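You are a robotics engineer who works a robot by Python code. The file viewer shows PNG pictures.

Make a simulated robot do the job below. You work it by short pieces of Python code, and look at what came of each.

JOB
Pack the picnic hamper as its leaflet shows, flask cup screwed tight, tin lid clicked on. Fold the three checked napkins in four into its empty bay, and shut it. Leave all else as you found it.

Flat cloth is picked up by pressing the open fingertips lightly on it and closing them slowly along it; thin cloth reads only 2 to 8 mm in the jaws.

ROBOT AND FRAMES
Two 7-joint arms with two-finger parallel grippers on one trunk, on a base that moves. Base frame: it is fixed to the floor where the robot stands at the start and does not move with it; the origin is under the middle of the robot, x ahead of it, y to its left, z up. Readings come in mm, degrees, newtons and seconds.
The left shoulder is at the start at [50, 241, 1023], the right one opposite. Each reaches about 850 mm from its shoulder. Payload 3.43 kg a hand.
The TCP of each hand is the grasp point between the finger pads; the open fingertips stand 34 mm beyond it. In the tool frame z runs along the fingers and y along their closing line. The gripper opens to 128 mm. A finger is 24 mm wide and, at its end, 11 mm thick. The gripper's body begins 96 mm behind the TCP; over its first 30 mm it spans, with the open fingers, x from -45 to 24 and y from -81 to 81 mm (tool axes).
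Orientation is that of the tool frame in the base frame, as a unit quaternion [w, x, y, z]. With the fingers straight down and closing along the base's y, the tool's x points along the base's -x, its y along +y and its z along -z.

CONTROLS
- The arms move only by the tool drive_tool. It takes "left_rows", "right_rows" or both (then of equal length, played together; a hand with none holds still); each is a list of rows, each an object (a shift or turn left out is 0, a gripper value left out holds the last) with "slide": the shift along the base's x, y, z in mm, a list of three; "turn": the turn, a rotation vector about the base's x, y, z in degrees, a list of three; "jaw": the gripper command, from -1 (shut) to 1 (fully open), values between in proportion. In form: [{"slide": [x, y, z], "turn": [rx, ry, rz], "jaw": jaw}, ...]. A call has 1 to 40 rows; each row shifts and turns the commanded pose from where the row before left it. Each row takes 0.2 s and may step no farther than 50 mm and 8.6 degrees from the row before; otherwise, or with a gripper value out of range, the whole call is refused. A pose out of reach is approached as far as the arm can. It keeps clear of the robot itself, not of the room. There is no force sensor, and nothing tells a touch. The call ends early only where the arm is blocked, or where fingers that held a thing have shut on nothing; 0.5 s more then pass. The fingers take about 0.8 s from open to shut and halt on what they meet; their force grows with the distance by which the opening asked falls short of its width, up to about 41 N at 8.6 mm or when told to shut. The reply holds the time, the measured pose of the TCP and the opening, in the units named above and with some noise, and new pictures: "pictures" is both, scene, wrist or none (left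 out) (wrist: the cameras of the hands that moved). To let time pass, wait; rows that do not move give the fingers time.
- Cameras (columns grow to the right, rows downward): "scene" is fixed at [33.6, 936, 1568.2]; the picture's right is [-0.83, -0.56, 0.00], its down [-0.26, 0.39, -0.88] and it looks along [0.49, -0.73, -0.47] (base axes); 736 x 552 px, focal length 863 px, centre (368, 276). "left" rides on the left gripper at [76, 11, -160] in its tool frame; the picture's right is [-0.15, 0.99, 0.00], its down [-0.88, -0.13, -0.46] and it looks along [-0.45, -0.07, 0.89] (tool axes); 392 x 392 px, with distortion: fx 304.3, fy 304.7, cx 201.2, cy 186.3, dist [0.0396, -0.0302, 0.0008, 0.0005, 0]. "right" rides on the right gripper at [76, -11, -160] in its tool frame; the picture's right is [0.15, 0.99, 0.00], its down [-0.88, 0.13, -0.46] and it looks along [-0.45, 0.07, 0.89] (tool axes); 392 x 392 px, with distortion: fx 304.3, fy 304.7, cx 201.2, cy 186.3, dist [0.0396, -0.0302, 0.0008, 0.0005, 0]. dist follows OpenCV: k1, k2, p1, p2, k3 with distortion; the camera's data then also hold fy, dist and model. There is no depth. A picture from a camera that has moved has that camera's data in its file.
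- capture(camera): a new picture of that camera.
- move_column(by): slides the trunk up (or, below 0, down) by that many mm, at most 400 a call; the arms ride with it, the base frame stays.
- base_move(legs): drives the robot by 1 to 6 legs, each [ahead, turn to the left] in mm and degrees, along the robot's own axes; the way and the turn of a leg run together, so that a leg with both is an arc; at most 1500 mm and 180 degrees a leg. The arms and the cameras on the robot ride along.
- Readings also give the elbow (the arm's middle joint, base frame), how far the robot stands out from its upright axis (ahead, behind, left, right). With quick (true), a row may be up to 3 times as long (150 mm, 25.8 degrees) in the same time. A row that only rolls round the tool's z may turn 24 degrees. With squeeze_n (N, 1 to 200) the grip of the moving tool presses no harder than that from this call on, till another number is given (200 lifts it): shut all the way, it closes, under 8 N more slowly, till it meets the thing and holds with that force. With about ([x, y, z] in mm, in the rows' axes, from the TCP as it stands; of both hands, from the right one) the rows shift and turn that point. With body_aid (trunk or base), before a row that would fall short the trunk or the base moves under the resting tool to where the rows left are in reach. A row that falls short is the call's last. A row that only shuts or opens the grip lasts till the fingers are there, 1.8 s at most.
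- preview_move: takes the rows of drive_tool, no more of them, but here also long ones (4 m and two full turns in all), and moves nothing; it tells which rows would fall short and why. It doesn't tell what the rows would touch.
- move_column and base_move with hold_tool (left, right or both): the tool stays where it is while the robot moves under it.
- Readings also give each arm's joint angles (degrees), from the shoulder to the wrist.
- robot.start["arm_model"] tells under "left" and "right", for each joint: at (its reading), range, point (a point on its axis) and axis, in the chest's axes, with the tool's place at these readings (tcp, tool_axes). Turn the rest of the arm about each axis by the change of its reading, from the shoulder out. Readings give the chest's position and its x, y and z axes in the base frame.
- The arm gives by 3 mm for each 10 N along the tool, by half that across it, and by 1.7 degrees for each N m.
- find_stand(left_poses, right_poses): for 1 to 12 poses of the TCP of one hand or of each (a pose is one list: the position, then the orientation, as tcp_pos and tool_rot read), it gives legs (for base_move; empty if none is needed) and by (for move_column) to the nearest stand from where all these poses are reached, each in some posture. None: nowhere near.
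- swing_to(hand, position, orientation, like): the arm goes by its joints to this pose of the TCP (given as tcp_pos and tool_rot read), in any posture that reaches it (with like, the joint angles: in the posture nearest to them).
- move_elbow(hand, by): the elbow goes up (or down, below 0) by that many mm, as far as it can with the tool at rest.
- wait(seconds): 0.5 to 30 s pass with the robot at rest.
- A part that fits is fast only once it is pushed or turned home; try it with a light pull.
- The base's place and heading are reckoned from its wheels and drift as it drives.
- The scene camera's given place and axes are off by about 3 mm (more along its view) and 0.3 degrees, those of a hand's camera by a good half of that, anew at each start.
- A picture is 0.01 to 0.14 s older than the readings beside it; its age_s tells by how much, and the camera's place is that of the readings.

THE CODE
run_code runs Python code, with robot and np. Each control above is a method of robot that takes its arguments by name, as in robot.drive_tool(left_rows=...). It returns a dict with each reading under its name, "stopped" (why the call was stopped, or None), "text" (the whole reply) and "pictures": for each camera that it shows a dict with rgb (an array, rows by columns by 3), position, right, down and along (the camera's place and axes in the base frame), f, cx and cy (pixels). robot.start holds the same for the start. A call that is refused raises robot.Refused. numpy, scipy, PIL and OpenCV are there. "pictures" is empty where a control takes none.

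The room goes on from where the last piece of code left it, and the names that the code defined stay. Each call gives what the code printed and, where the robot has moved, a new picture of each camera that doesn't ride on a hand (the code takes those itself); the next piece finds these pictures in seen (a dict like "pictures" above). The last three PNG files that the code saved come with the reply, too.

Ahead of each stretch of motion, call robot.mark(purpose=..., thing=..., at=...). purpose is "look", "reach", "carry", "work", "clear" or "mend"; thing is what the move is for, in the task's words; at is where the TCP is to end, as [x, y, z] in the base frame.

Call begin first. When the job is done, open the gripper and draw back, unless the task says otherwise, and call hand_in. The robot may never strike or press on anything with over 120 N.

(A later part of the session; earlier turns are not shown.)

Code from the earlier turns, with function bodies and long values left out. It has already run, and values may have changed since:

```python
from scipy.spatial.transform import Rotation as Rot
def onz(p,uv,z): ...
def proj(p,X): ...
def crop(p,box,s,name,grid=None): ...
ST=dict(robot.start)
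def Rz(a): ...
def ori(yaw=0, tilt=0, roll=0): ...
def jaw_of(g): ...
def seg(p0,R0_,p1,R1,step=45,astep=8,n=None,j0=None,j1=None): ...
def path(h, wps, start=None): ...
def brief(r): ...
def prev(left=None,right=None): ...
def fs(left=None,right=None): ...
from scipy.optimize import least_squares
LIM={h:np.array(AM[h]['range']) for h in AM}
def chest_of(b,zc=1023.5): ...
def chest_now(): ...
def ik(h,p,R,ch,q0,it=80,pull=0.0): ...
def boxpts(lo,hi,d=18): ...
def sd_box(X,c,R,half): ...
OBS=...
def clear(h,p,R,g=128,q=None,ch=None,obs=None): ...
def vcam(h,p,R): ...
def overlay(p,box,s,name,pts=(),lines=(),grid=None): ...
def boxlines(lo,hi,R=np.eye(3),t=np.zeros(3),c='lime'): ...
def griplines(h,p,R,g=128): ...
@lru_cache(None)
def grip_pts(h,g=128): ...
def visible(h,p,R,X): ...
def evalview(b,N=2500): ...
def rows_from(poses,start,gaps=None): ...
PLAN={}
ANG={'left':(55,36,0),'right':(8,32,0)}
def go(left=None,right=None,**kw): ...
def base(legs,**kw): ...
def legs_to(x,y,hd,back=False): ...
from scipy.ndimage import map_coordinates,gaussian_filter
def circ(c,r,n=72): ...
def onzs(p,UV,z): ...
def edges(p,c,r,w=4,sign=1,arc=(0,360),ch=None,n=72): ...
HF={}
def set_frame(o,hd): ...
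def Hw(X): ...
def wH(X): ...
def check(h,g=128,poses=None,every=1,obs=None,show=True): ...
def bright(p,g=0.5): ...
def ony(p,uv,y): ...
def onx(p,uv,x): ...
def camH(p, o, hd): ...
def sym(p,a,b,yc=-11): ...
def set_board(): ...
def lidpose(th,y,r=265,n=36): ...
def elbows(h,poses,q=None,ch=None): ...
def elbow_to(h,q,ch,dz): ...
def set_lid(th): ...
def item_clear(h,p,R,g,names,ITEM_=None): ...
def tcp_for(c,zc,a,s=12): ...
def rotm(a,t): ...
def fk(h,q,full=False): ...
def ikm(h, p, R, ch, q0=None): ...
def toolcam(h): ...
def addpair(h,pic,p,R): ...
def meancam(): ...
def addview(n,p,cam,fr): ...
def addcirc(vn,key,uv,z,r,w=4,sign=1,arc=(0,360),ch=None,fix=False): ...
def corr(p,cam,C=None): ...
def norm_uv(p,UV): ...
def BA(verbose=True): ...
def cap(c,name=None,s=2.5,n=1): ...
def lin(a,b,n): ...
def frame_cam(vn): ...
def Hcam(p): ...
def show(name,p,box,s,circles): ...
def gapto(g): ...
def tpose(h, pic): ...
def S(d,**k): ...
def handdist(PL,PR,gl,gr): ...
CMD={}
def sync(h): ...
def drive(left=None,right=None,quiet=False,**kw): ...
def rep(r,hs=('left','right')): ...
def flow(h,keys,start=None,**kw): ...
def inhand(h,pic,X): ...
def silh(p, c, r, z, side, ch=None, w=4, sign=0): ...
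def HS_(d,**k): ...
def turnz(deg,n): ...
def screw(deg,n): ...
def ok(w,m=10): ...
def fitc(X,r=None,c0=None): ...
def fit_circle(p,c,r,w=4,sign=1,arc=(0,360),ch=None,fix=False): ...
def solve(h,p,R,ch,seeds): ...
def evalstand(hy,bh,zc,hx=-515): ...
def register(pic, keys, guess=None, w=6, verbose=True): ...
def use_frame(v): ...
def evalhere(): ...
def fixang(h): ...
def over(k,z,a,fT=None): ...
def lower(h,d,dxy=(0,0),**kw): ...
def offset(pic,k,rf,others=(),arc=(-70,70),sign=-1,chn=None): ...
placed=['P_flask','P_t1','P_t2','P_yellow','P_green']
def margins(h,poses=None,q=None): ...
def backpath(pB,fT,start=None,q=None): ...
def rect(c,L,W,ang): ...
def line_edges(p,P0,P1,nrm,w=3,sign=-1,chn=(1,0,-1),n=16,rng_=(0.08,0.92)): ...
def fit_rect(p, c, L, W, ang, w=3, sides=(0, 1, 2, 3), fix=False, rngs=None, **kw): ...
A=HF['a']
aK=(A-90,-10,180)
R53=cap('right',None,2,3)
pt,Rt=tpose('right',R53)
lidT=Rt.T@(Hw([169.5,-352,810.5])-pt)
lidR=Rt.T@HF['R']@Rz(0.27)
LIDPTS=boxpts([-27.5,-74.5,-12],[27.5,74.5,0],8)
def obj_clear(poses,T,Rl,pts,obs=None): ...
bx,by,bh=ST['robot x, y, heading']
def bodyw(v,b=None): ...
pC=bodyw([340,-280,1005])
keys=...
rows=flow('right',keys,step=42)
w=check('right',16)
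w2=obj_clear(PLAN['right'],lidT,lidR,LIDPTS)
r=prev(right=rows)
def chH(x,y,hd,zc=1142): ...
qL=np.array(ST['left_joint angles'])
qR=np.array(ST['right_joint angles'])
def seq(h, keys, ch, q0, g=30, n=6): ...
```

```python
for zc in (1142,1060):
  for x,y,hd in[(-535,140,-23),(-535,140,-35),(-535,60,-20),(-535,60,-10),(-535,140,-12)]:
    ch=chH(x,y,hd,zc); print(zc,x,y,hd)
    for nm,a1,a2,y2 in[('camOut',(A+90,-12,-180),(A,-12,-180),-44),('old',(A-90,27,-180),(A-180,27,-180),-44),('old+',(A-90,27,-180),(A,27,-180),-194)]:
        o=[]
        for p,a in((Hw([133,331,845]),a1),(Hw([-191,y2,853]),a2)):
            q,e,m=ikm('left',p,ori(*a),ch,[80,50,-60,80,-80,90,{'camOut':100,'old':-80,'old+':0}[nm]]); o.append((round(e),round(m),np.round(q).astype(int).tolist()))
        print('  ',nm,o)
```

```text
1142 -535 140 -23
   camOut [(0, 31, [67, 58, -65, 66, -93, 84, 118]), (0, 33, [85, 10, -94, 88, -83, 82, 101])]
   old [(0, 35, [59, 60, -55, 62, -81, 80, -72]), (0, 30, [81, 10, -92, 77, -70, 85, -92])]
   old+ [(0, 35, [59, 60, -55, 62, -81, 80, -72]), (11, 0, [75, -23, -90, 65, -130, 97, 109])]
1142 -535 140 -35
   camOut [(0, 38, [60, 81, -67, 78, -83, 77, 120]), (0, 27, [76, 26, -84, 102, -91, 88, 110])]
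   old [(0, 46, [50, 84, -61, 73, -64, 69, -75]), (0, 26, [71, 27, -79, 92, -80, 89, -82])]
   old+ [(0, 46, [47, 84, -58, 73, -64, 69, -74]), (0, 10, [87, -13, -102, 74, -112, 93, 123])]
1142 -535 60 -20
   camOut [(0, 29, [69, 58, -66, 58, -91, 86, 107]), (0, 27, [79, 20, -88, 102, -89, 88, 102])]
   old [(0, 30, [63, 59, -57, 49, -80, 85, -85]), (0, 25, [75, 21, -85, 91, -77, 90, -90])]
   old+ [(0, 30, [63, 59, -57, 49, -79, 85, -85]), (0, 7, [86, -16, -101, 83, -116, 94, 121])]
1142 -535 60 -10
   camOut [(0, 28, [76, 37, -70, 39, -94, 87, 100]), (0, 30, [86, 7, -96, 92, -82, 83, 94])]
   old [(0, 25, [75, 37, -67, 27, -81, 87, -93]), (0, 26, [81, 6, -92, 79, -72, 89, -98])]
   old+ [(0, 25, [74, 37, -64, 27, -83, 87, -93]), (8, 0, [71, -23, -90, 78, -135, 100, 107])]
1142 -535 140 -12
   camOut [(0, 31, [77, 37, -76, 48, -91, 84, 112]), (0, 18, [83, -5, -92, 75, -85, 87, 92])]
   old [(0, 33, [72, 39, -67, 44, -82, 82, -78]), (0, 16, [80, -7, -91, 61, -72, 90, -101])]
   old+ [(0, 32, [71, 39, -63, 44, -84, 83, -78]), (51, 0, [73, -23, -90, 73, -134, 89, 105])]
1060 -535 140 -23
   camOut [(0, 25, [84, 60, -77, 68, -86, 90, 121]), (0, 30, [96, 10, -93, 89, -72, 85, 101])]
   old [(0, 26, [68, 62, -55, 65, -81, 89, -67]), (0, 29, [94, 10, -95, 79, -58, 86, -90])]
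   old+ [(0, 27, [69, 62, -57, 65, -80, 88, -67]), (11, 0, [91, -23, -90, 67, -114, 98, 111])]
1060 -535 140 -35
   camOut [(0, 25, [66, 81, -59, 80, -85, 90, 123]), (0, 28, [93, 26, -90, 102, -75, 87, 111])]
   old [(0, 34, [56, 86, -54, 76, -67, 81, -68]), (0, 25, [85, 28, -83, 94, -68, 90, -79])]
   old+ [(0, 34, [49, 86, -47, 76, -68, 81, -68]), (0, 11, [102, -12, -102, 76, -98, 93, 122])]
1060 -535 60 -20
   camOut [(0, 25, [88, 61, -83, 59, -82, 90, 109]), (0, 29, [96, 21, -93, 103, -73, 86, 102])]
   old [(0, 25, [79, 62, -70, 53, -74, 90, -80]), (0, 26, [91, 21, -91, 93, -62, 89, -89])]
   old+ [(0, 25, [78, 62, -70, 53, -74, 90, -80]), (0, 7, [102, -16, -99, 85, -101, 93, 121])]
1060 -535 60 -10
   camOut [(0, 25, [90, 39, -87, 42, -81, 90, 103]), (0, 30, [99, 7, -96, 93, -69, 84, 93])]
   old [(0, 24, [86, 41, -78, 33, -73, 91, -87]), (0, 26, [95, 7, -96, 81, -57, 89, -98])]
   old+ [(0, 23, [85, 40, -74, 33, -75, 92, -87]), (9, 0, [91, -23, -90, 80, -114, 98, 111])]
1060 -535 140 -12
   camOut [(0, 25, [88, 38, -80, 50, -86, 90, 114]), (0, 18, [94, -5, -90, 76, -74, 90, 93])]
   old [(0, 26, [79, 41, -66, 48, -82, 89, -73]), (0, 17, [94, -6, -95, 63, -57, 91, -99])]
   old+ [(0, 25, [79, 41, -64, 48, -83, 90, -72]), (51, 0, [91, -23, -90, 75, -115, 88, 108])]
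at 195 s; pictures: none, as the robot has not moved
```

```python
w=Hw([-537,100,0]); legs=legs_to(w[0],w[1],A-22); legs[2][1]+=2; print(legs)
b1=[w[0],w[1],A-22]
robot.mark(purpose='reach',thing='tin',at=(np.array([w[0],w[1],0])+Rz(A-22)@[462,201,1040]).tolist())
r=base(legs)
R55=sync('right'); L55=sync('left'); fixang('left'); fixang('right')
crop(R55,(0,0,392,392),2,'r55.png',grid=20); crop(L55,(0,0,392,392),2,'l55.png',grid=20)
print(wH([*ST['robot x, y, heading'][:2],0]),ANG)
```

```text
[[0, np.float64(26.1991237553504)], [np.float64(392.2401194122883), 0], [0, np.float64(-113.37911916765968)]]
t 203.3 stopped: None
  left [ 734.7  293.7 1040.1] z [0.56, -0.49, -0.67] y [-0.66, -0.75, -0.0] gap 82.3 q [52.7, 60.9, -34.2, 138.4, -119.0, 82.0, 41.6] elb [577.0, 675.0, 1058.0]
  right [ 464.4 -121.6 1005.3] z [0.03, 0.18, -0.98] y [-0.99, 0.16, -0.0] gap 16.2 q [80.7, 73.6, -59.6, 124.1, -71.9, 102.2, 133.8] elb [210.0, -299.0, 1135.0]
  base [236.0, 255.8, -18.8] chest [236.0, 255.6, 1142.3]
[-544.1   98.7    0. ] {'left': (np.float64(-41.187472946699955), np.float64(48.17947692308452), np.float64(-180.0476226166027)), 'right': (np.float64(-99.03796750144826), np.float64(-10.143427035909777), np.float64(179.94482272257426))}
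at 203 s; pictures: scene, r55.png, l55.png
```

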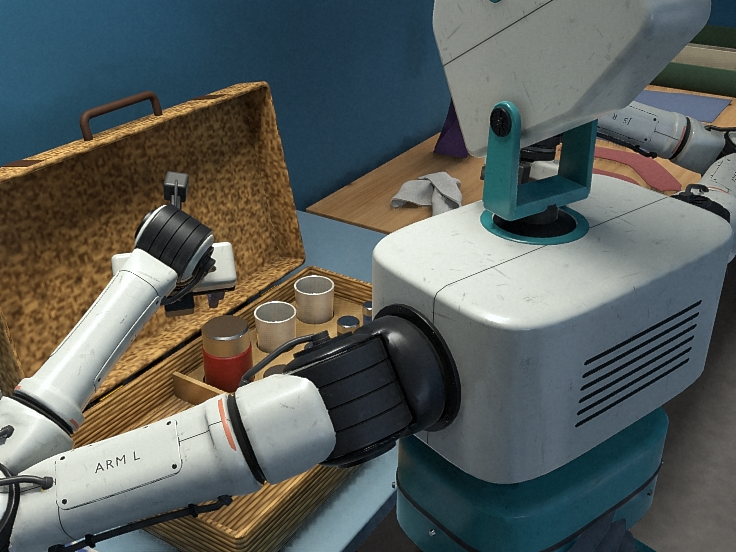

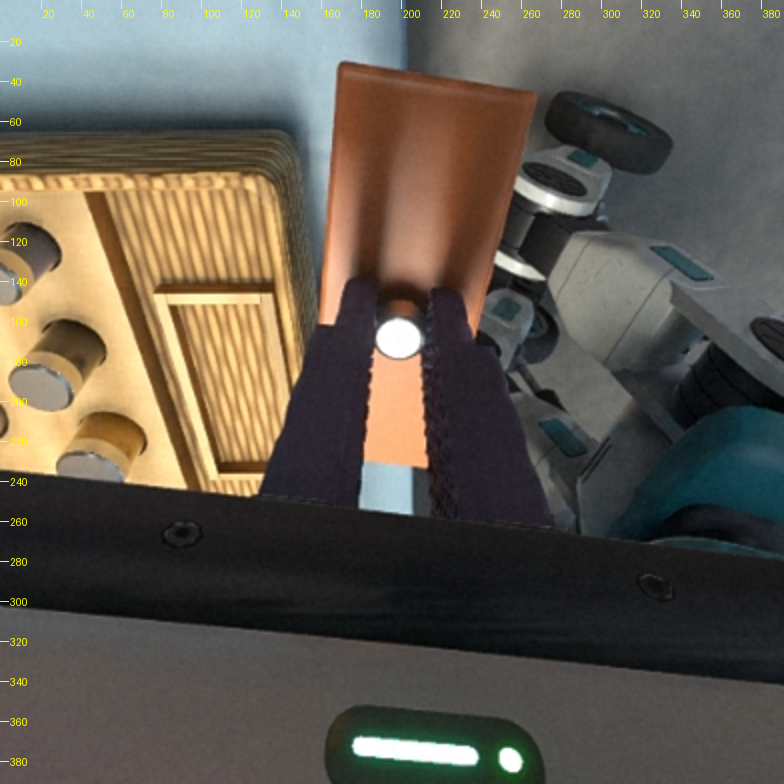

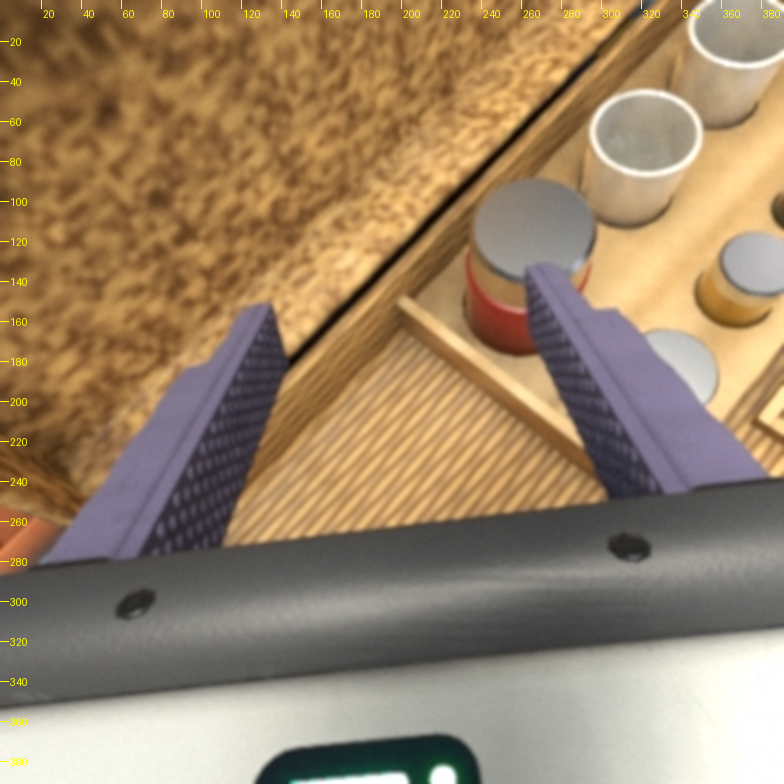

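```python
feats=[(L55,(322,65.5),(-0.5,-116.5,886.5)),(L55,(200,149.5),(55.7,55.1,849)),(L55,(376,131),(-100,-91,869)),(L55,(266.5,115),(1,0,919)),(R55,(21,191),(-100,-170.5,870)),(R55,(77.5,145.5),(-156,-202,819)),(R55,(135.5,146),(-227,-202,819))]
def reg(feats,x0=None):
    P_=np.array([f[2][:2] for f in feats],float); Q_=np.array([onz(f[0],f[1],f[2][2])[:2] for f in feats])
    s=least_squares(lambda v:(P_@Rz(v[2])[:2,:2].T+v[:2]-Q_).ravel(),x0 or [*HF['o'][:2],HF['a']],loss='soft_l1'); print('frame',s.x.round(2),s.fun.reshape(-1,2).round(1).tolist()); return s.x
v=reg(feats)
def setf(v):
    global A
    use_frame(v); OBS['wall']=(Hw([452,222,1000]),HF['R'],np.array([100,2000,1000.])); A=HF['a']
setf(v)
print(wH([*ST['robot x, y, heading'][:2],0]), ST['robot x, y, heading'][2]-A)
Hc=Hcam(R55)
overlay(Hc,(0,60,200,260),4.5,'r55.png',lines=[(rect([-191.5,-118.75,819],166.5,71,0),(0,255,0)),(rect([-191.5,-118.75,819],154,59,0),(255,0,0)),(circ([-100,-170.5,870],17.5),(255,0,0))],grid=20)
Hc=Hcam(L55)
overlay(Hc,(180,0,392,240),4,'l55.png',lines=[(circ([-0.5,-116.5,886.5],32.8),(255,0,0)),(circ([0,-220,886.5],32.8),(255,0,0)),(circ([-100,-91,869],21),(255,0,0)),(circ([1,0,919],36),(255,0,0)),(np.array([[55.7,55.1,849],[-256,55.1,849]]),(0,255,0))],grid=20)
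```

```text
frame [778.2 165.4   0.3] [[-1.0, -1.4], [0.1, 1.9], [-3.7, -2.5], [3.3, -0.1], [-0.6, 0.7], [0.4, 0.7], [1.4, -0.2]]
[-541.7   93.6    0. ] -19.141866959669617
at 203 s; pictures: r55.png, l55.png
```

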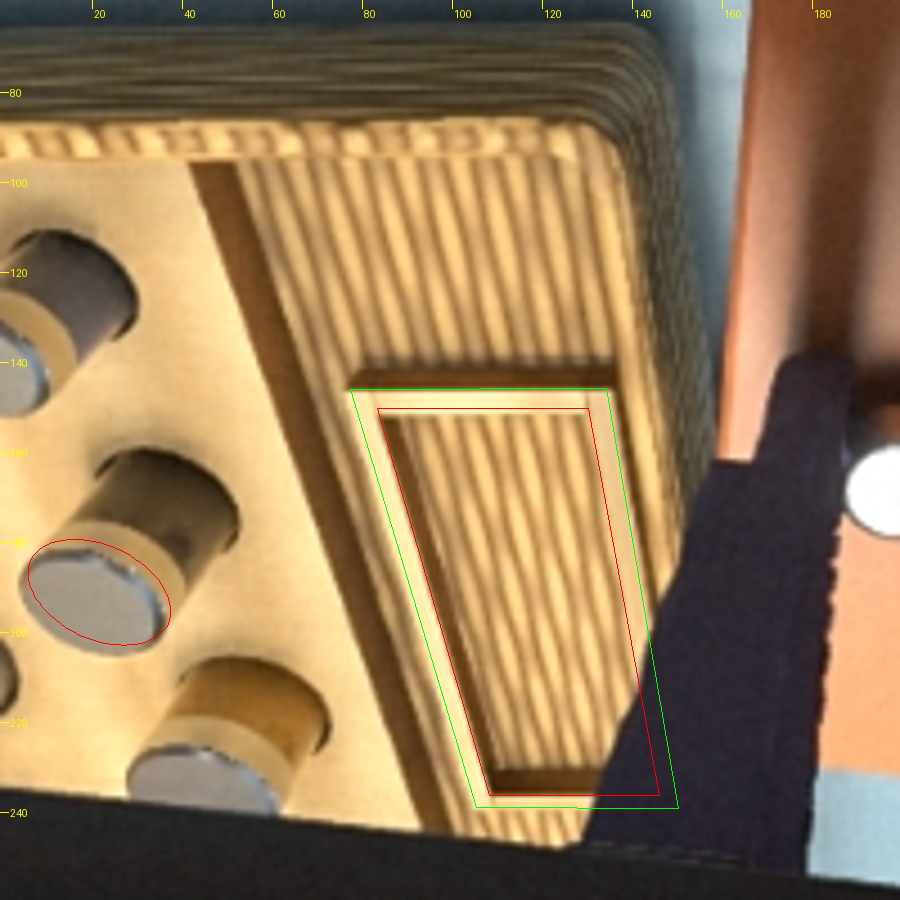

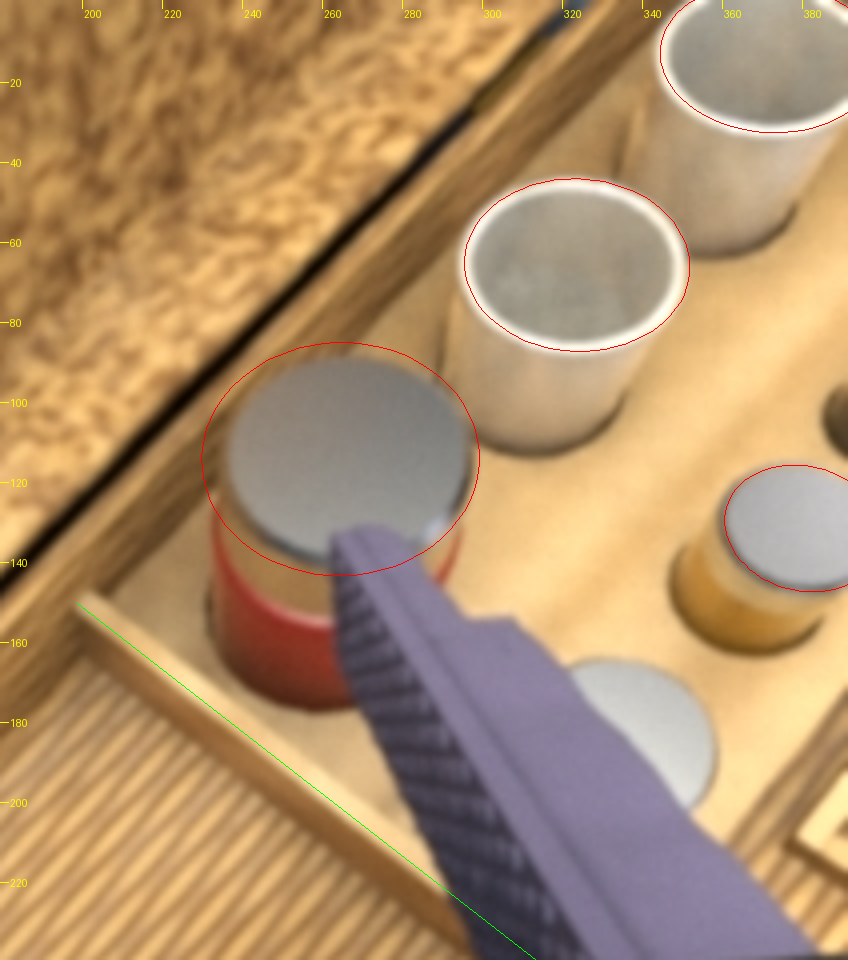

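```python
print(wH(CMD['left'][0]),ANG['left'])
aT=(A+90,-12,-180)
keys=[(Hw([-30,260,1010]),(5,25,-180)),(Hw([30,355,965]),(55,0,-180)),(Hw([125,350,925]),aT)]
rows=flow('left',keys,gap=50)
w=check('left',82); print(margins('left')); print([np.round(wH(e[0])).tolist() for e in elbows('left',PLAN['left'])])
r=prev(left=rows)
if ok(w,20) and 'every row' in r['text']:
    robot.mark(purpose='reach',thing='tin',at=Hw([133,331,845]).tolist())
    go(left=rows)
    L56=cap('left','l56.png',2.5,3)
```

```text
[ -42.2  127.7 1040.2] (np.float64(-41.187472946699955), np.float64(48.17947692308452), np.float64(-180.0476226166027))
left n 18 {'lid': (23, 13), 'table': (92, 17), 'wall': (146, 17), 'handle': (233, 8), 'board': (104, 16), 'div': (160, 0), 'back': (61, 17), 'front': (213, 17), 'insert': (182, 0), 'leftw': (61, 17), 'rightw': (405, 0)} q [  67.8   52.7  -44.1   59.9 -104.6  102.4  110.1]
([5, 6, 7, 9, 5, 2, 2, 2, 2, 2, 2, 2, 3, 4, 5, 7, 10, 13], array([  67.8,   52.7,  -44.1,   59.9, -104.6,  102.4,  110.1]))
[[-196.0, 510.0, 1063.0], [-193.0, 509.0, 1068.0], [-191.0, 508.0, 1071.0], [-190.0, 507.0, 1073.0], [-189.0, 506.0, 1074.0], [-189.0, 508.0, 1078.0], [-192.0, 515.0, 1090.0], [-196.0, 520.0, 1097.0], [-200.0, 525.0, 1100.0], [-203.0, 528.0, 1100.0], [-204.0, 528.0, 1100.0], [-203.0, 527.0, 1098.0], [-199.0, 523.0, 1095.0], [-193.0, 516.0, 1091.0], [-186.0, 507.0, 1087.0], [-178.0, 496.0, 1084.0], [-168.0, 483.0, 1081.0], [-158.0, 467.0, 1080.0]]
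every row is in reach
t 207.3 stopped: None
  left H [124.3 350.9 924.6] dev [-0.7  0.9 -0.4] rot dev [-0.1  0.5  0.1] gap 50.4 q [71.7, 54.6, -52.9, 59.3, -98.9, 99.3, 110.5] elb [-159.4  473.6 1095. ]
at 207 s; pictures: scene, l56.png
```

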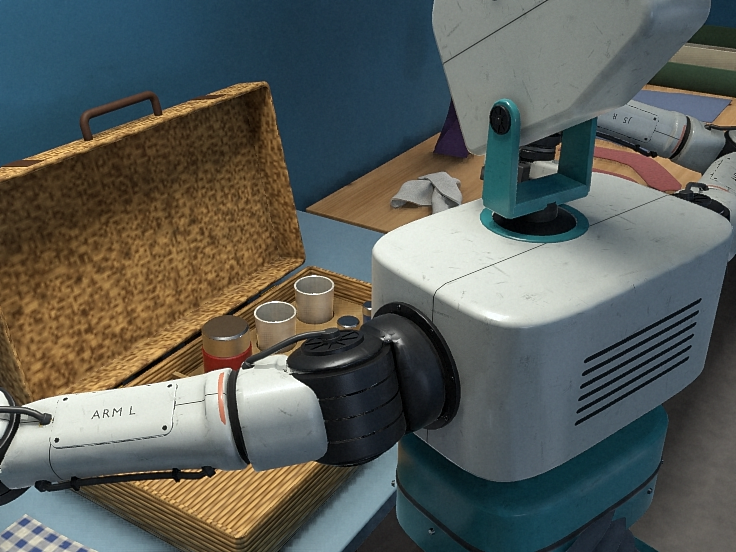

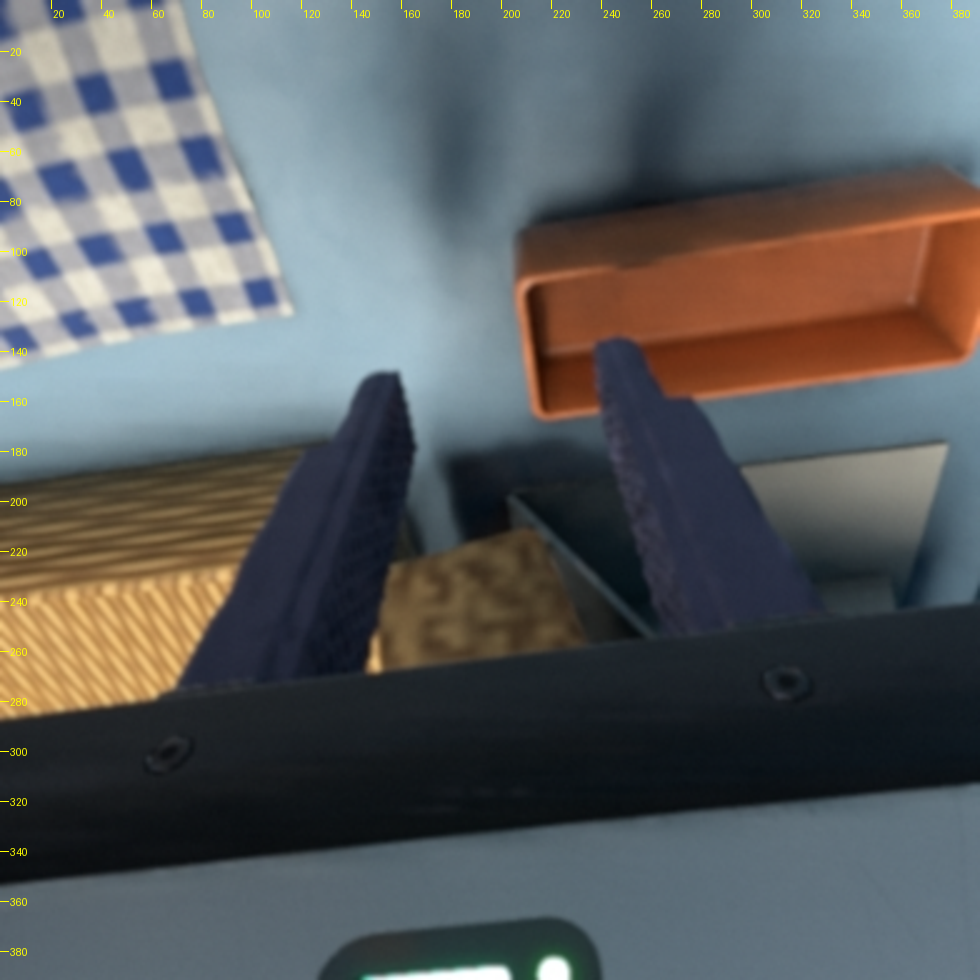

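```python
Hc=Hcam(L56)
for z in (835,839,843):
    print(z,[onz(Hc,uv,z).round(1).tolist() for uv in[(205.5,111),(212,167.5),(389,145),(390,85.5)]])
print('bottom',[onz(Hc,uv,797.5).round(1).tolist() for uv in[(206,90),(376,65)]], 'floor',[onz(Hc,uv,800).round(1).tolist() for uv in[(219,140),(365,122)]])
print('napkin corner',onz(Hc,(116.5,125),798.5))
TZ=839
C=rect([208.5,324.5,TZ],151,55,90)
overlay(Hc,(190,40,392,190),5,'l56.png',lines=[(C,(0,255,0)),(rect([208.5,324.5,797.5],151,55,90),(0,255,255))],grid=10)
```

```text
835 [[130.8, 348.7, 835.0], [129.2, 293.1, 835.0], [284.3, 291.7, 835.0], [272.0, 346.9, 835.0]]
839 [[130.9, 350.6, 839.0], [129.4, 295.9, 839.0], [281.6, 294.6, 839.0], [269.6, 348.8, 839.0]]
843 [[131.0, 352.5, 843.0], [129.5, 298.8, 843.0], [279.0, 297.6, 843.0], [267.2, 350.8, 843.0]]
bottom [[132.9, 350.5, 797.5], [278.2, 349.2, 797.5]] floor [[138.9, 299.7, 800.0], [278.2, 296.7, 800.0]]
napkin corner [ 44.8 330.3 798.5]
at 207 s; pictures: l56.png
```

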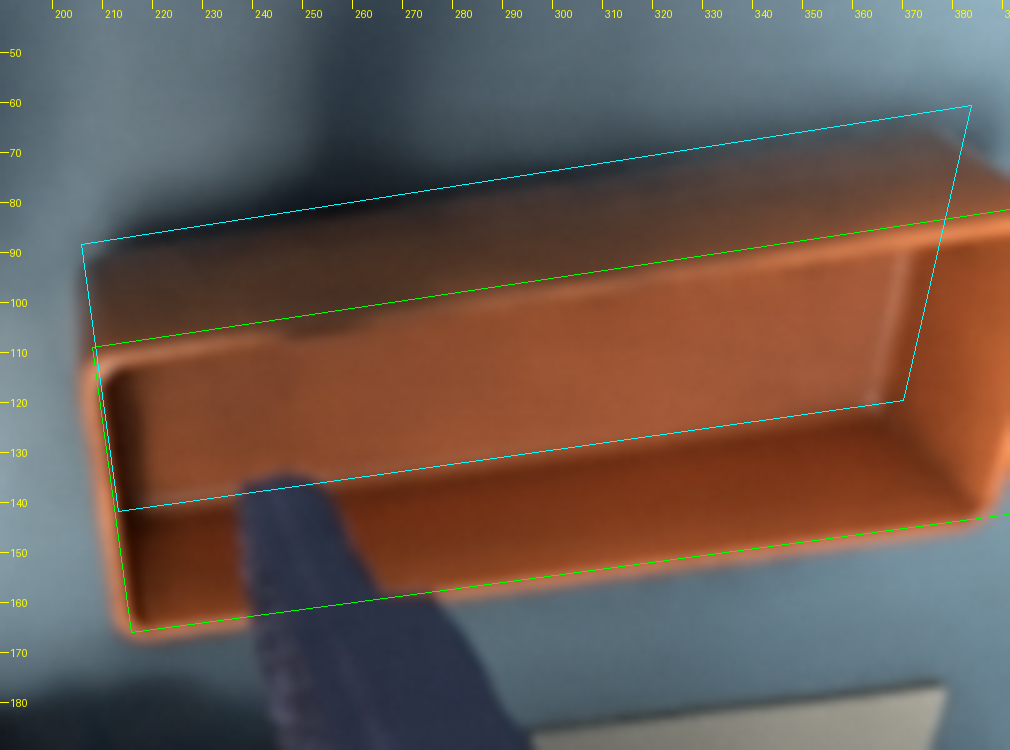

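```python
def colpic(p):
    q=dict(p); a=p['rgb'].astype(float); v=np.clip(128+1.0*(a[...,0]-a[...,2]),0,255); q['rgb']=np.dstack([v]*3).astype(np.uint8); return q
Hq=colpic(Hc)
for z in(837,839,841):
    print(z,fit_rect(Hq,[206,323,z],150,55,-90.5,w=3,sides=(0,1),fix=True,rngs={1:(.35,.9)},sign=-1))
print('bottom +y edge',line_edges(Hq,np.array([135,350.3,798.5]),np.array([275,349,798.5]),np.array([0,1.,0]),4,sign=-1).round(1)[::4])
print('rim +y edge',line_edges(Hc,np.array([135,350.3,839]),np.array([268,349,839]),np.array([0,1.,0]),2,sign=-1).round(1)[::4])
overlay(Hc,(190,40,392,190),5,'l56.png',lines=[(rect([205.3,322.6,839],150,55,-90.6),(0,255,0)),(rect([205.3,322.6,839],144,49,-90.6),(0,255,0)),(rect([205.3,322.6,798],150,55,-90.6),(0,255,255))],grid=10)
```

```text
837 ([206.0, 323.0, -90.5, 150.0, 55.0], 0.0)
839 ([206.0, 323.0, -90.5, 150.0, 55.0], 0.0)
841 ([206.0, 323.0, -90.5, 150.0, 55.0], 0.0)
bottom +y edge []
rim +y edge [[145.6 351.3 839. ]
 [182.9 350.7 839. ]
 [212.7 350.8 839. ]
 [242.5 351.2 839. ]]
at 207 s; pictures: l56.png
```

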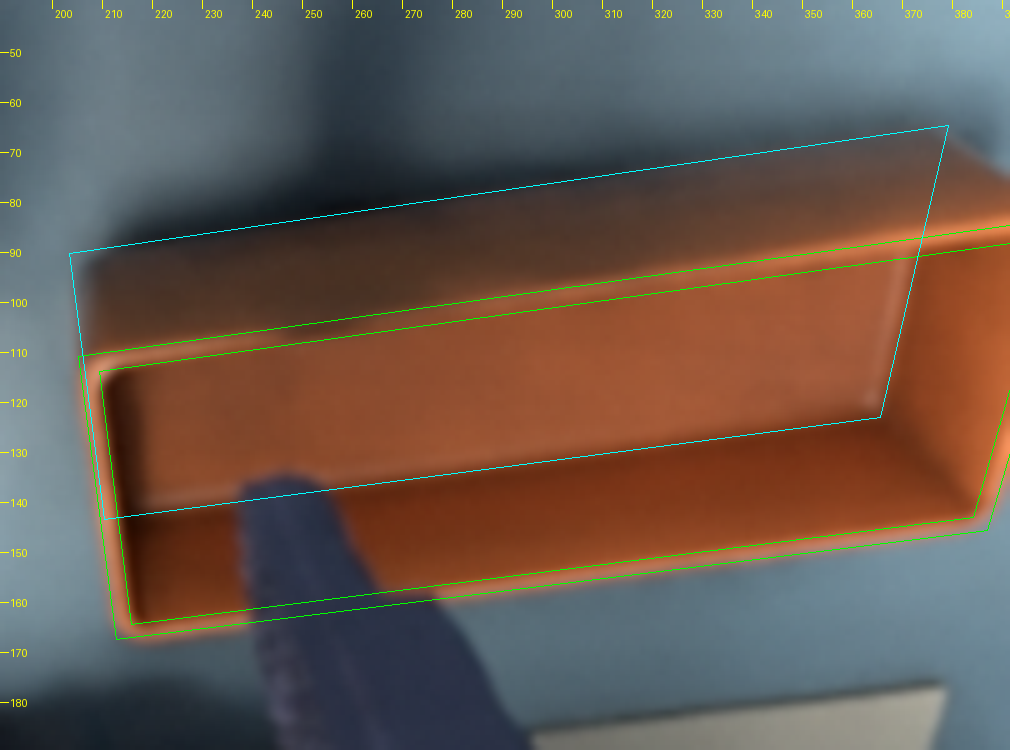

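```python
for z in(839,842): print(z,fit_rect(Hc,[205.3,322.6,z],150,55,-90.6,w=3,sides=(0,1),fix=True,rngs={1:(.35,.9)},sign=-1))
aT=(A+90-0.3,-12,-180)
pT,RT=tcp_for([131.3,323.5],829.5,aT,s=10); print(wH(pT))
X=wH(grip_pts('left',30)@RT.T+pT); print('lowest',X[:,2].min())
rows=flow('left',[(pT-RT[:,2]*35,aT),(pT,aT)],step=22,gap=30)
w=check('left',30)
if ok(w,8):
    robot.mark(purpose='reach',thing='tin',at=pT.tolist())
    go(left=rows)
    L57=cap('left',None,2.5,3); Hc=Hcam(L57)
    overlay(Hc,(140,40,392,240),4,'l57.png',lines=[(rect([205.3,322.6,839],150,55,-90.6),(0,255,0)),(rect([205.3,322.6,839],144,49,-90.6),(0,255,0)),(rect([205.3,322.6,798],150,55,-90.6),(0,255,255))],grid=10)
```

```text
839 ([205.09, 322.22, -89.99, 150.0, 55.0], 0.02)
842 ([205.2, 324.41, -89.92, 150.0, 55.0], 0.01)
[131.3 328.5 853. ]
lowest 817.2235837028486
left n 4 {'lid': (30, 3), 'table': (20, 3), 'wall': (139, 1), 'handle': (282, 2), 'board': (84, 3), 'div': (255, 3), 'back': (53, 3), 'front': (205, 3), 'insert': (263, 3), 'leftw': (52, 3), 'rightw': (598, 3)} q [  65.2   51.1  -54.3   57.1 -100.1   90.4  109.6]
t 208.4 stopped: None
  left H [130.9 329.9 852.4] dev [-0.4  1.4 -0.6] rot dev [ 0.1  0.1 -0.1] gap 30.5 q [65.2, 51.1, -54.5, 57.0, -100.1, 90.5, 109.5] elb [-157.5  460.6 1068. ]
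at 208 s; pictures: scene, l57.png
```

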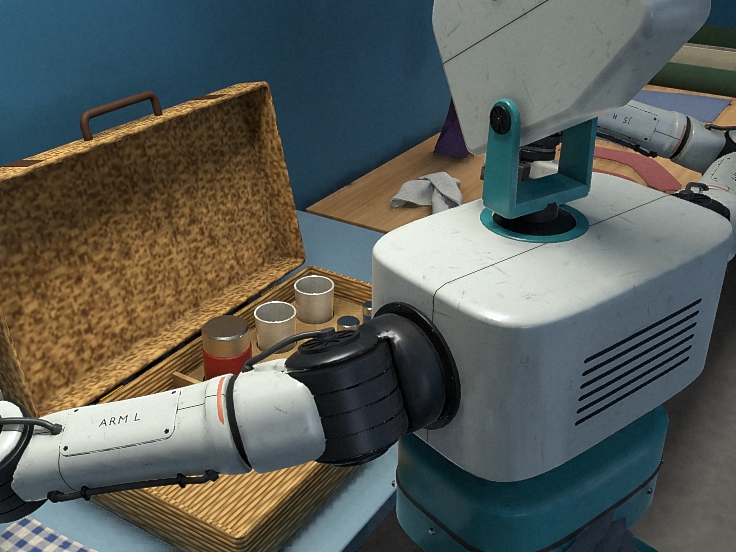

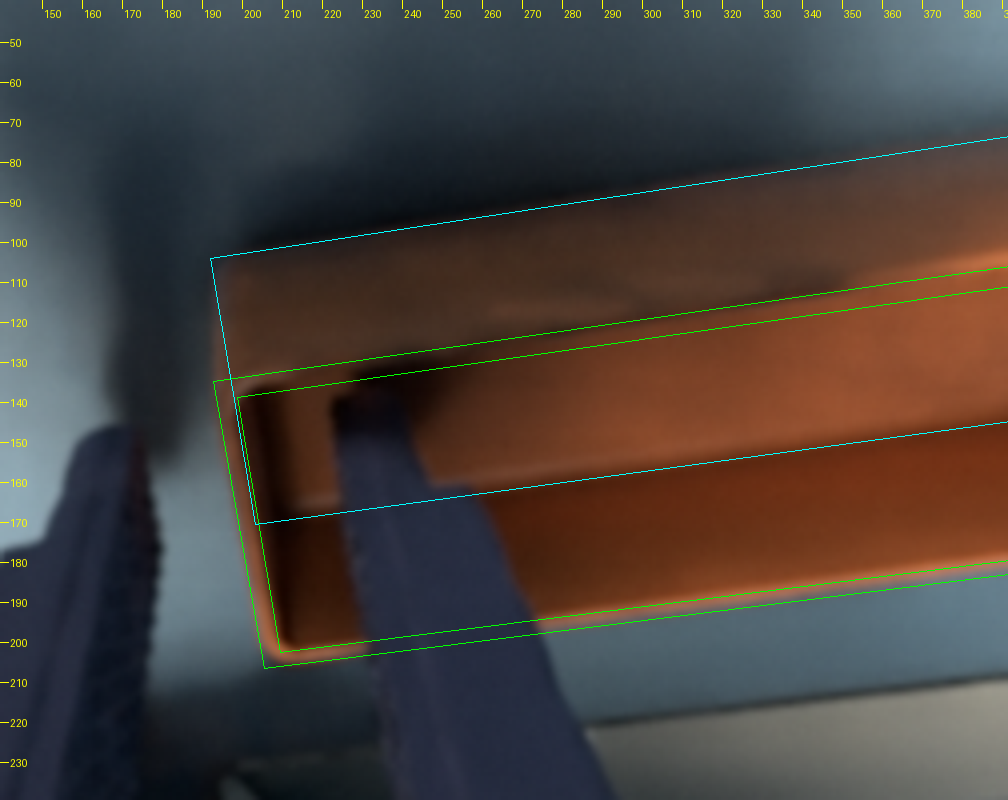

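```python
H56=Hcam(L56);H57=Hcam(L57)
def ridge(p,P0,P1,nrm,w=3,n=12,rng_=(.1,.9),chn=(1,0.3,-1)):
    I=gaussian_filter(p['rgb'].astype(float)@np.array(chn,float),0.6); out=[]
    for t in np.linspace(*rng_,n):
        s=np.linspace(-w,w,49); X=np.array(P0)+(np.array(P1)-np.array(P0))*t+np.outer(s,nrm); uv=proj(p,X)
        if (uv<1).any() or (uv[:,0]>I.shape[1]-2).any() or (uv[:,1]>I.shape[0]-2).any(): continue
        g=map_coordinates(I,[uv[:,1],uv[:,0]],order=3); k=g.argmax()
        if 0<k<48: out.append(X[k])
    return np.array(out).reshape(-1,3)
for z in(830,833,836,839,842):
    o=[]
    for H_ in(H56,H57):
        E=line_edges(H_,np.array([190,295+(z-839)*.7,z]),np.array([245,295+(z-839)*.7,z]),np.array([0,-1.,0]),4,sign=-1)
        E2=ridge(H_,[190,349+(z-839)*.5,z],[240,349+(z-839)*.5,z],[0,1.,0],4)
        E3=line_edges(H_,np.array([130,300,z]),np.array([130,335,z]),np.array([-1.,0,0]),3,sign=-1)
        o.append((np.median(E[:,1]).round(2),np.median(E2[:,1]).round(2) if len(E2) else None,np.median(E3[:,0]).round(2),np.degrees(np.polyfit(E[:,0],E[:,1],1)[0]).round(2)))
    print(z,o)
print(H56['position'],H57['position'])
```

```text
830 [(np.float64(288.2), np.float64(343.83), np.float64(129.88), np.float64(0.14)), (np.float64(288.2), np.float64(341.92), np.float64(129.62), np.float64(0.02))]
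833 [(np.float64(290.3), np.float64(345.67), np.float64(129.88), np.float64(0.08)), (np.float64(290.97), np.float64(343.0), np.float64(129.88), np.float64(-0.01))]
836 [(np.float64(292.57), np.float64(346.83), np.float64(130.0), np.float64(0.05)), (np.float64(293.73), np.float64(345.0), np.float64(130.12), np.float64(-0.07))]
839 [(np.float64(294.67), np.float64(348.33), np.float64(130.12), np.float64(0.09)), (np.float64(296.5), np.float64(346.58), np.float64(130.38), np.float64(0.03))]
842 [(np.float64(296.93), np.float64(350.0), np.float64(130.12), np.float64(-0.01)), (np.float64(299.27), np.float64(347.83), np.float64(130.62), np.float64(0.06))]
[ 136.5  456.  1060.7] [143.1 434.5 989.1]
at 208 s; pictures: none, as the robot has not moved
```

```python
drive(left=[{'jaw':-1}])
L58=cap('left',None,2.5,3); Hc=Hcam(L58)
print(fit_rect(Hc,[205.2,323.5,838.5],150,55,-90,w=3,sides=(1,),fix=True,rngs={1:(.35,.8)},sign=-1))
overlay(Hc,(140,40,392,240),4,'l58.png',lines=[(rect([205.2,323.5,838.5],150,55,-90),(0,255,0)),(rect([205.2,323.5,798],150,55,-90),(0,255,255))],grid=10)
```

```text
t 209.4 stopped: None
  left H [130.9 329.9 852.4] dev [-0.4  1.4 -0.6] rot dev [ 0.1  0.  -0. ] gap 2.0 q [65.1, 51.2, -54.4, 57.1, -100.1, 90.5, 109.5] elb [-157.5  460.6 1068. ]
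([205.19, 322.24, -90.34, 150.0, 55.0], 0.04)
at 209 s; pictures: scene, l58.png
```

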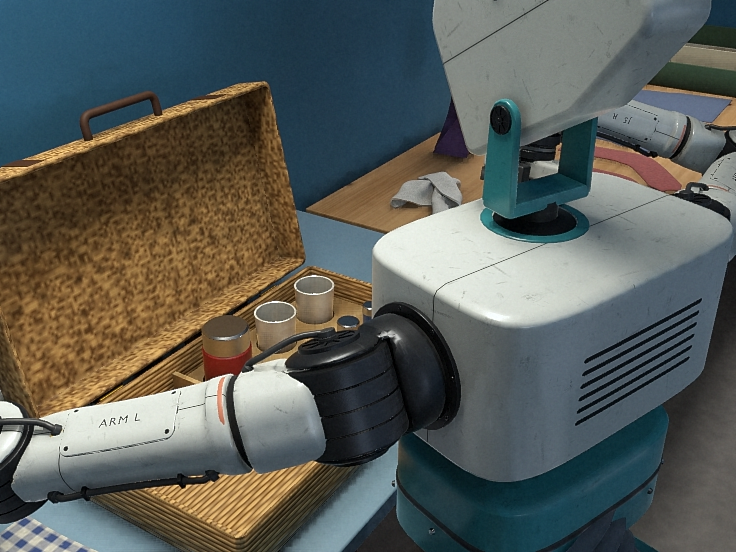

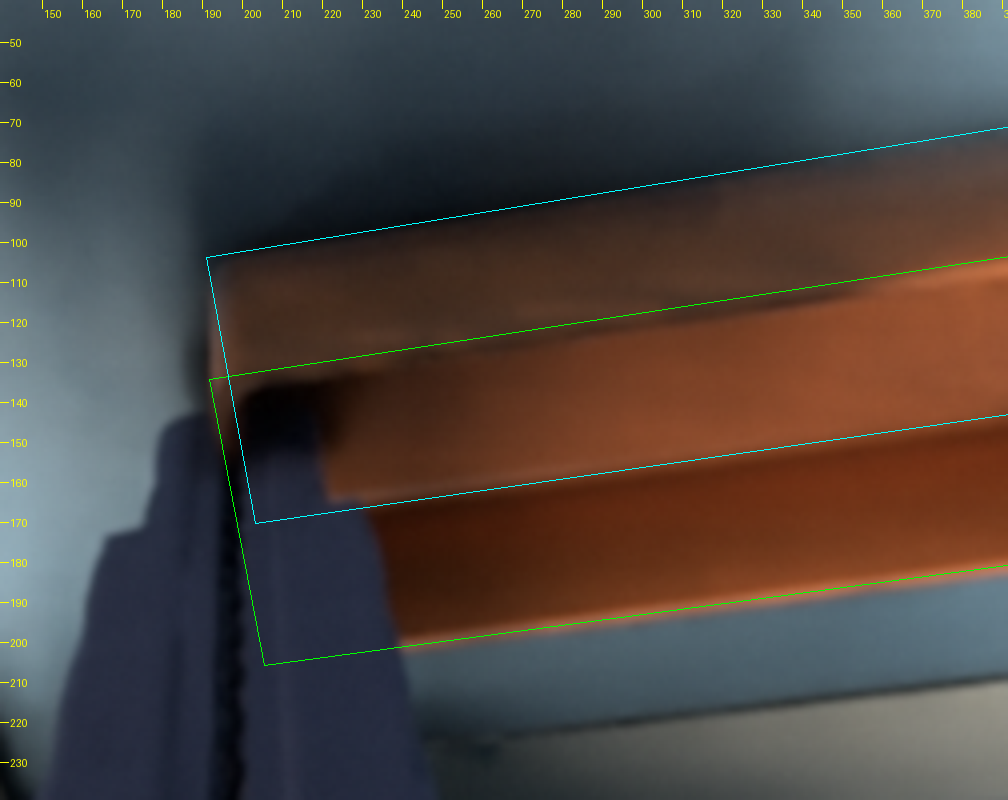

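```python
pt,Rt=tpose('left',L58)
tinT=Rt.T@(Hw([205.2,322.6,838.5])-pt); tinR=Rt.T@HF['R']@Rz(-90.35); print(tinT)
TINPTS=boxpts([-27.5,-75,-41],[27.5,75,0],8)
def put(T,Rl,c,ang,a0):
    # tool pose that sets the held thing's origin at c (H) with yaw ang
    R=HF['R']@Rz(ang)@Rl.T
    s=least_squares(lambda a:np.r_[Rot.from_matrix(ori(*a)@R.T).as_rotvec(degrees=True),0.001*(a-np.array(a0))],np.array(a0,float))
    return Hw(c)-R@T,tuple(s.x)
SL=np.array([-191.5,-118.75,0])
pS,aS=put(tinT,tinR,SL+[0,0,848+32],-180,(A,-12,-180)); print(wH(pS),aS)
keys=[(Hw([125,340,880]),aT),(Hw([20,358,935]),aT),(Hw([-115,300,955]),(A+65,-12,-180)),(Hw([-185,110,950]),(A+12,-12,-180)),(pS+[0,12,38],aS),(pS,aS)]
rows=flow('left',keys,step=44)
w=check('left',3); print(margins('left')); w2=obj_clear(PLAN['left'],tinT,tinR,TINPTS); print(w2)
print([np.round(wH(e[0])).tolist() for e in elbows('left',PLAN['left'])])
print('items',min(item_clear('left',p,R,3,placed) for p,R in PLAN['left']),'hands',min(handdist(PLAN['left'],[CMD['right']],3,16)))
r=prev(left=rows)
```

```text
[-2.3 74.3 15.3]
[-186.1  -44.5  894.6] (np.float64(0.042469355656955685), np.float64(-11.979110571012438), np.float64(-180.29440861468558))
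left n 18 {'lid': (46, 0), 'table': (57, 0), 'wall': (153, 0), 'handle': (212, 14), 'board': (100, 0), 'div': (62, 14), 'back': (60, 1), 'front': (51, 17), 'insert': (48, 17), 'leftw': (47, 7), 'rightw': (196, 17)} q [ 69.9  10.4 -69.5  93.5 -97.3 105.4  99.1]
([20, 19, 19, 21, 22, 23, 22, 19, 16, 13, 10, 8, 5, 4, 4, 4, 6, 10], array([ 69.9,  10.4, -69.5,  93.5, -97.3, 105.4,  99.1]))
{'lid': (15, 5), 'table': (38, 0), 'wall': (85, 0), 'handle': (320, 7), 'board': (85, 0), 'div': (43, 14), 'back': (25, 5), 'front': (37, 17), 'insert': (22, 17), 'leftw': (25, 5), 'rightw': (93, 17)}
[[-167.0, 481.0, 1081.0], [-192.0, 513.0, 1088.0], [-220.0, 542.0, 1099.0], [-249.0, 565.0, 1114.0], [-268.0, 578.0, 1127.0], [-278.0, 583.0, 1134.0], [-275.0, 582.0, 1133.0], [-260.0, 573.0, 1123.0], [-240.0, 559.0, 1109.0], [-217.0, 539.0, 1095.0], [-193.0, 512.0, 1081.0], [-168.0, 478.0, 1070.0], [-146.0, 435.0, 1061.0], [-128.0, 384.0, 1057.0], [-119.0, 337.0, 1057.0], [-117.0, 293.0, 1059.0], [-121.0, 252.0, 1062.0], [-127.0, 245.0, 1045.0]]
items 54 hands 179
every row is in reach
at 209 s; pictures: scene
```

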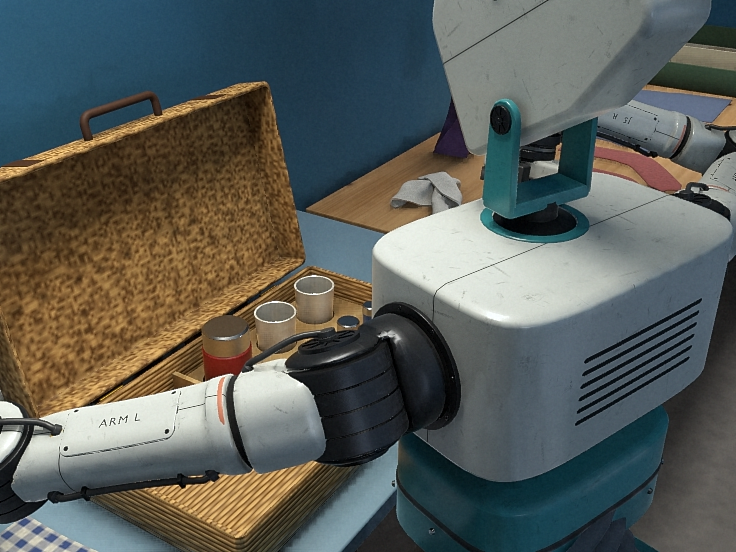

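```python
pS,aS=put(tinT,tinR,SL+[0,0,848+24],-180,(A,-12,-180))
keys=[(Hw([125,342,880]),aT),(Hw([-10,360,935]),aT),(Hw([-135,295,955]),(A+66,-12,-180)),(Hw([-185,110,950]),(A+12,-12,-180)),(pS+[0,12,42],aS),(pS,aS)]
rows=flow('left',keys,step=42)
w=check('left',3); w2=obj_clear(PLAN['left'],tinT,tinR,TINPTS); print(w2)
r=prev(left=rows)
if ok(w,20) and ok(w2,14) and 'every row' in r['text']:
    robot.mark(purpose='carry',thing='tin',at=(pS-[0,0,24]).tolist())
    go(left=rows)
    L59=cap('left',None,2.5,3); R59=cap('right',None,2.5,3)
    def tinlines(pic):
        p,R=tpose('left',pic); f=lambda X:wH((X@tinR.T+tinT)@R.T+p)
        return [(f(rect([0,0,0],150,55,0)),(0,255,0)),(f(rect([0,0,-41],150,55,0)),(0,255,255))]
    SLL=[(rect([*SL[:2],819],166.5,71,0),(255,0,255)),(rect([*SL[:2],819],154,59,0),(255,0,0))]
    overlay(Hcam(L59),(140,20,392,240),4,'l59.png',lines=tinlines(L59)+SLL,grid=10)
    overlay(Hcam(R59),(20,100,200,260),5,'r59.png',lines=tinlines(L59)+SLL,grid=10)
```

```text
left n 20 {'lid': (46, 0), 'table': (53, 19), 'wall': (151, 0), 'handle': (211, 15), 'board': (101, 0), 'div': (60, 16), 'back': (59, 1), 'front': (51, 19), 'insert': (43, 19), 'leftw': (47, 8), 'rightw': (192, 19)} q [ 68.9  10.5 -69.8  93.4 -98.2 104.9  98.7]
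{'lid': (21, 5), 'table': (33, 19), 'wall': (83, 0), 'handle': (325, 10), 'board': (86, 0), 'div': (41, 16), 'back': (29, 5), 'front': (37, 18), 'insert': (19, 19), 'leftw': (24, 6), 'rightw': (93, 19)}
every row is in reach
t 213.9 stopped: None
  left H [-185.9  -43.6  886.5] dev [ 0.2  0.9 -0.1] rot dev [-0.   0.2  0. ] gap 2.0 q [79.3, 13.2, -82.0, 93.4, -88.1, 94.2, 99.1] elb [-113.7  255.2 1089. ]
at 214 s; pictures: scene, l59.png, r59.png
```

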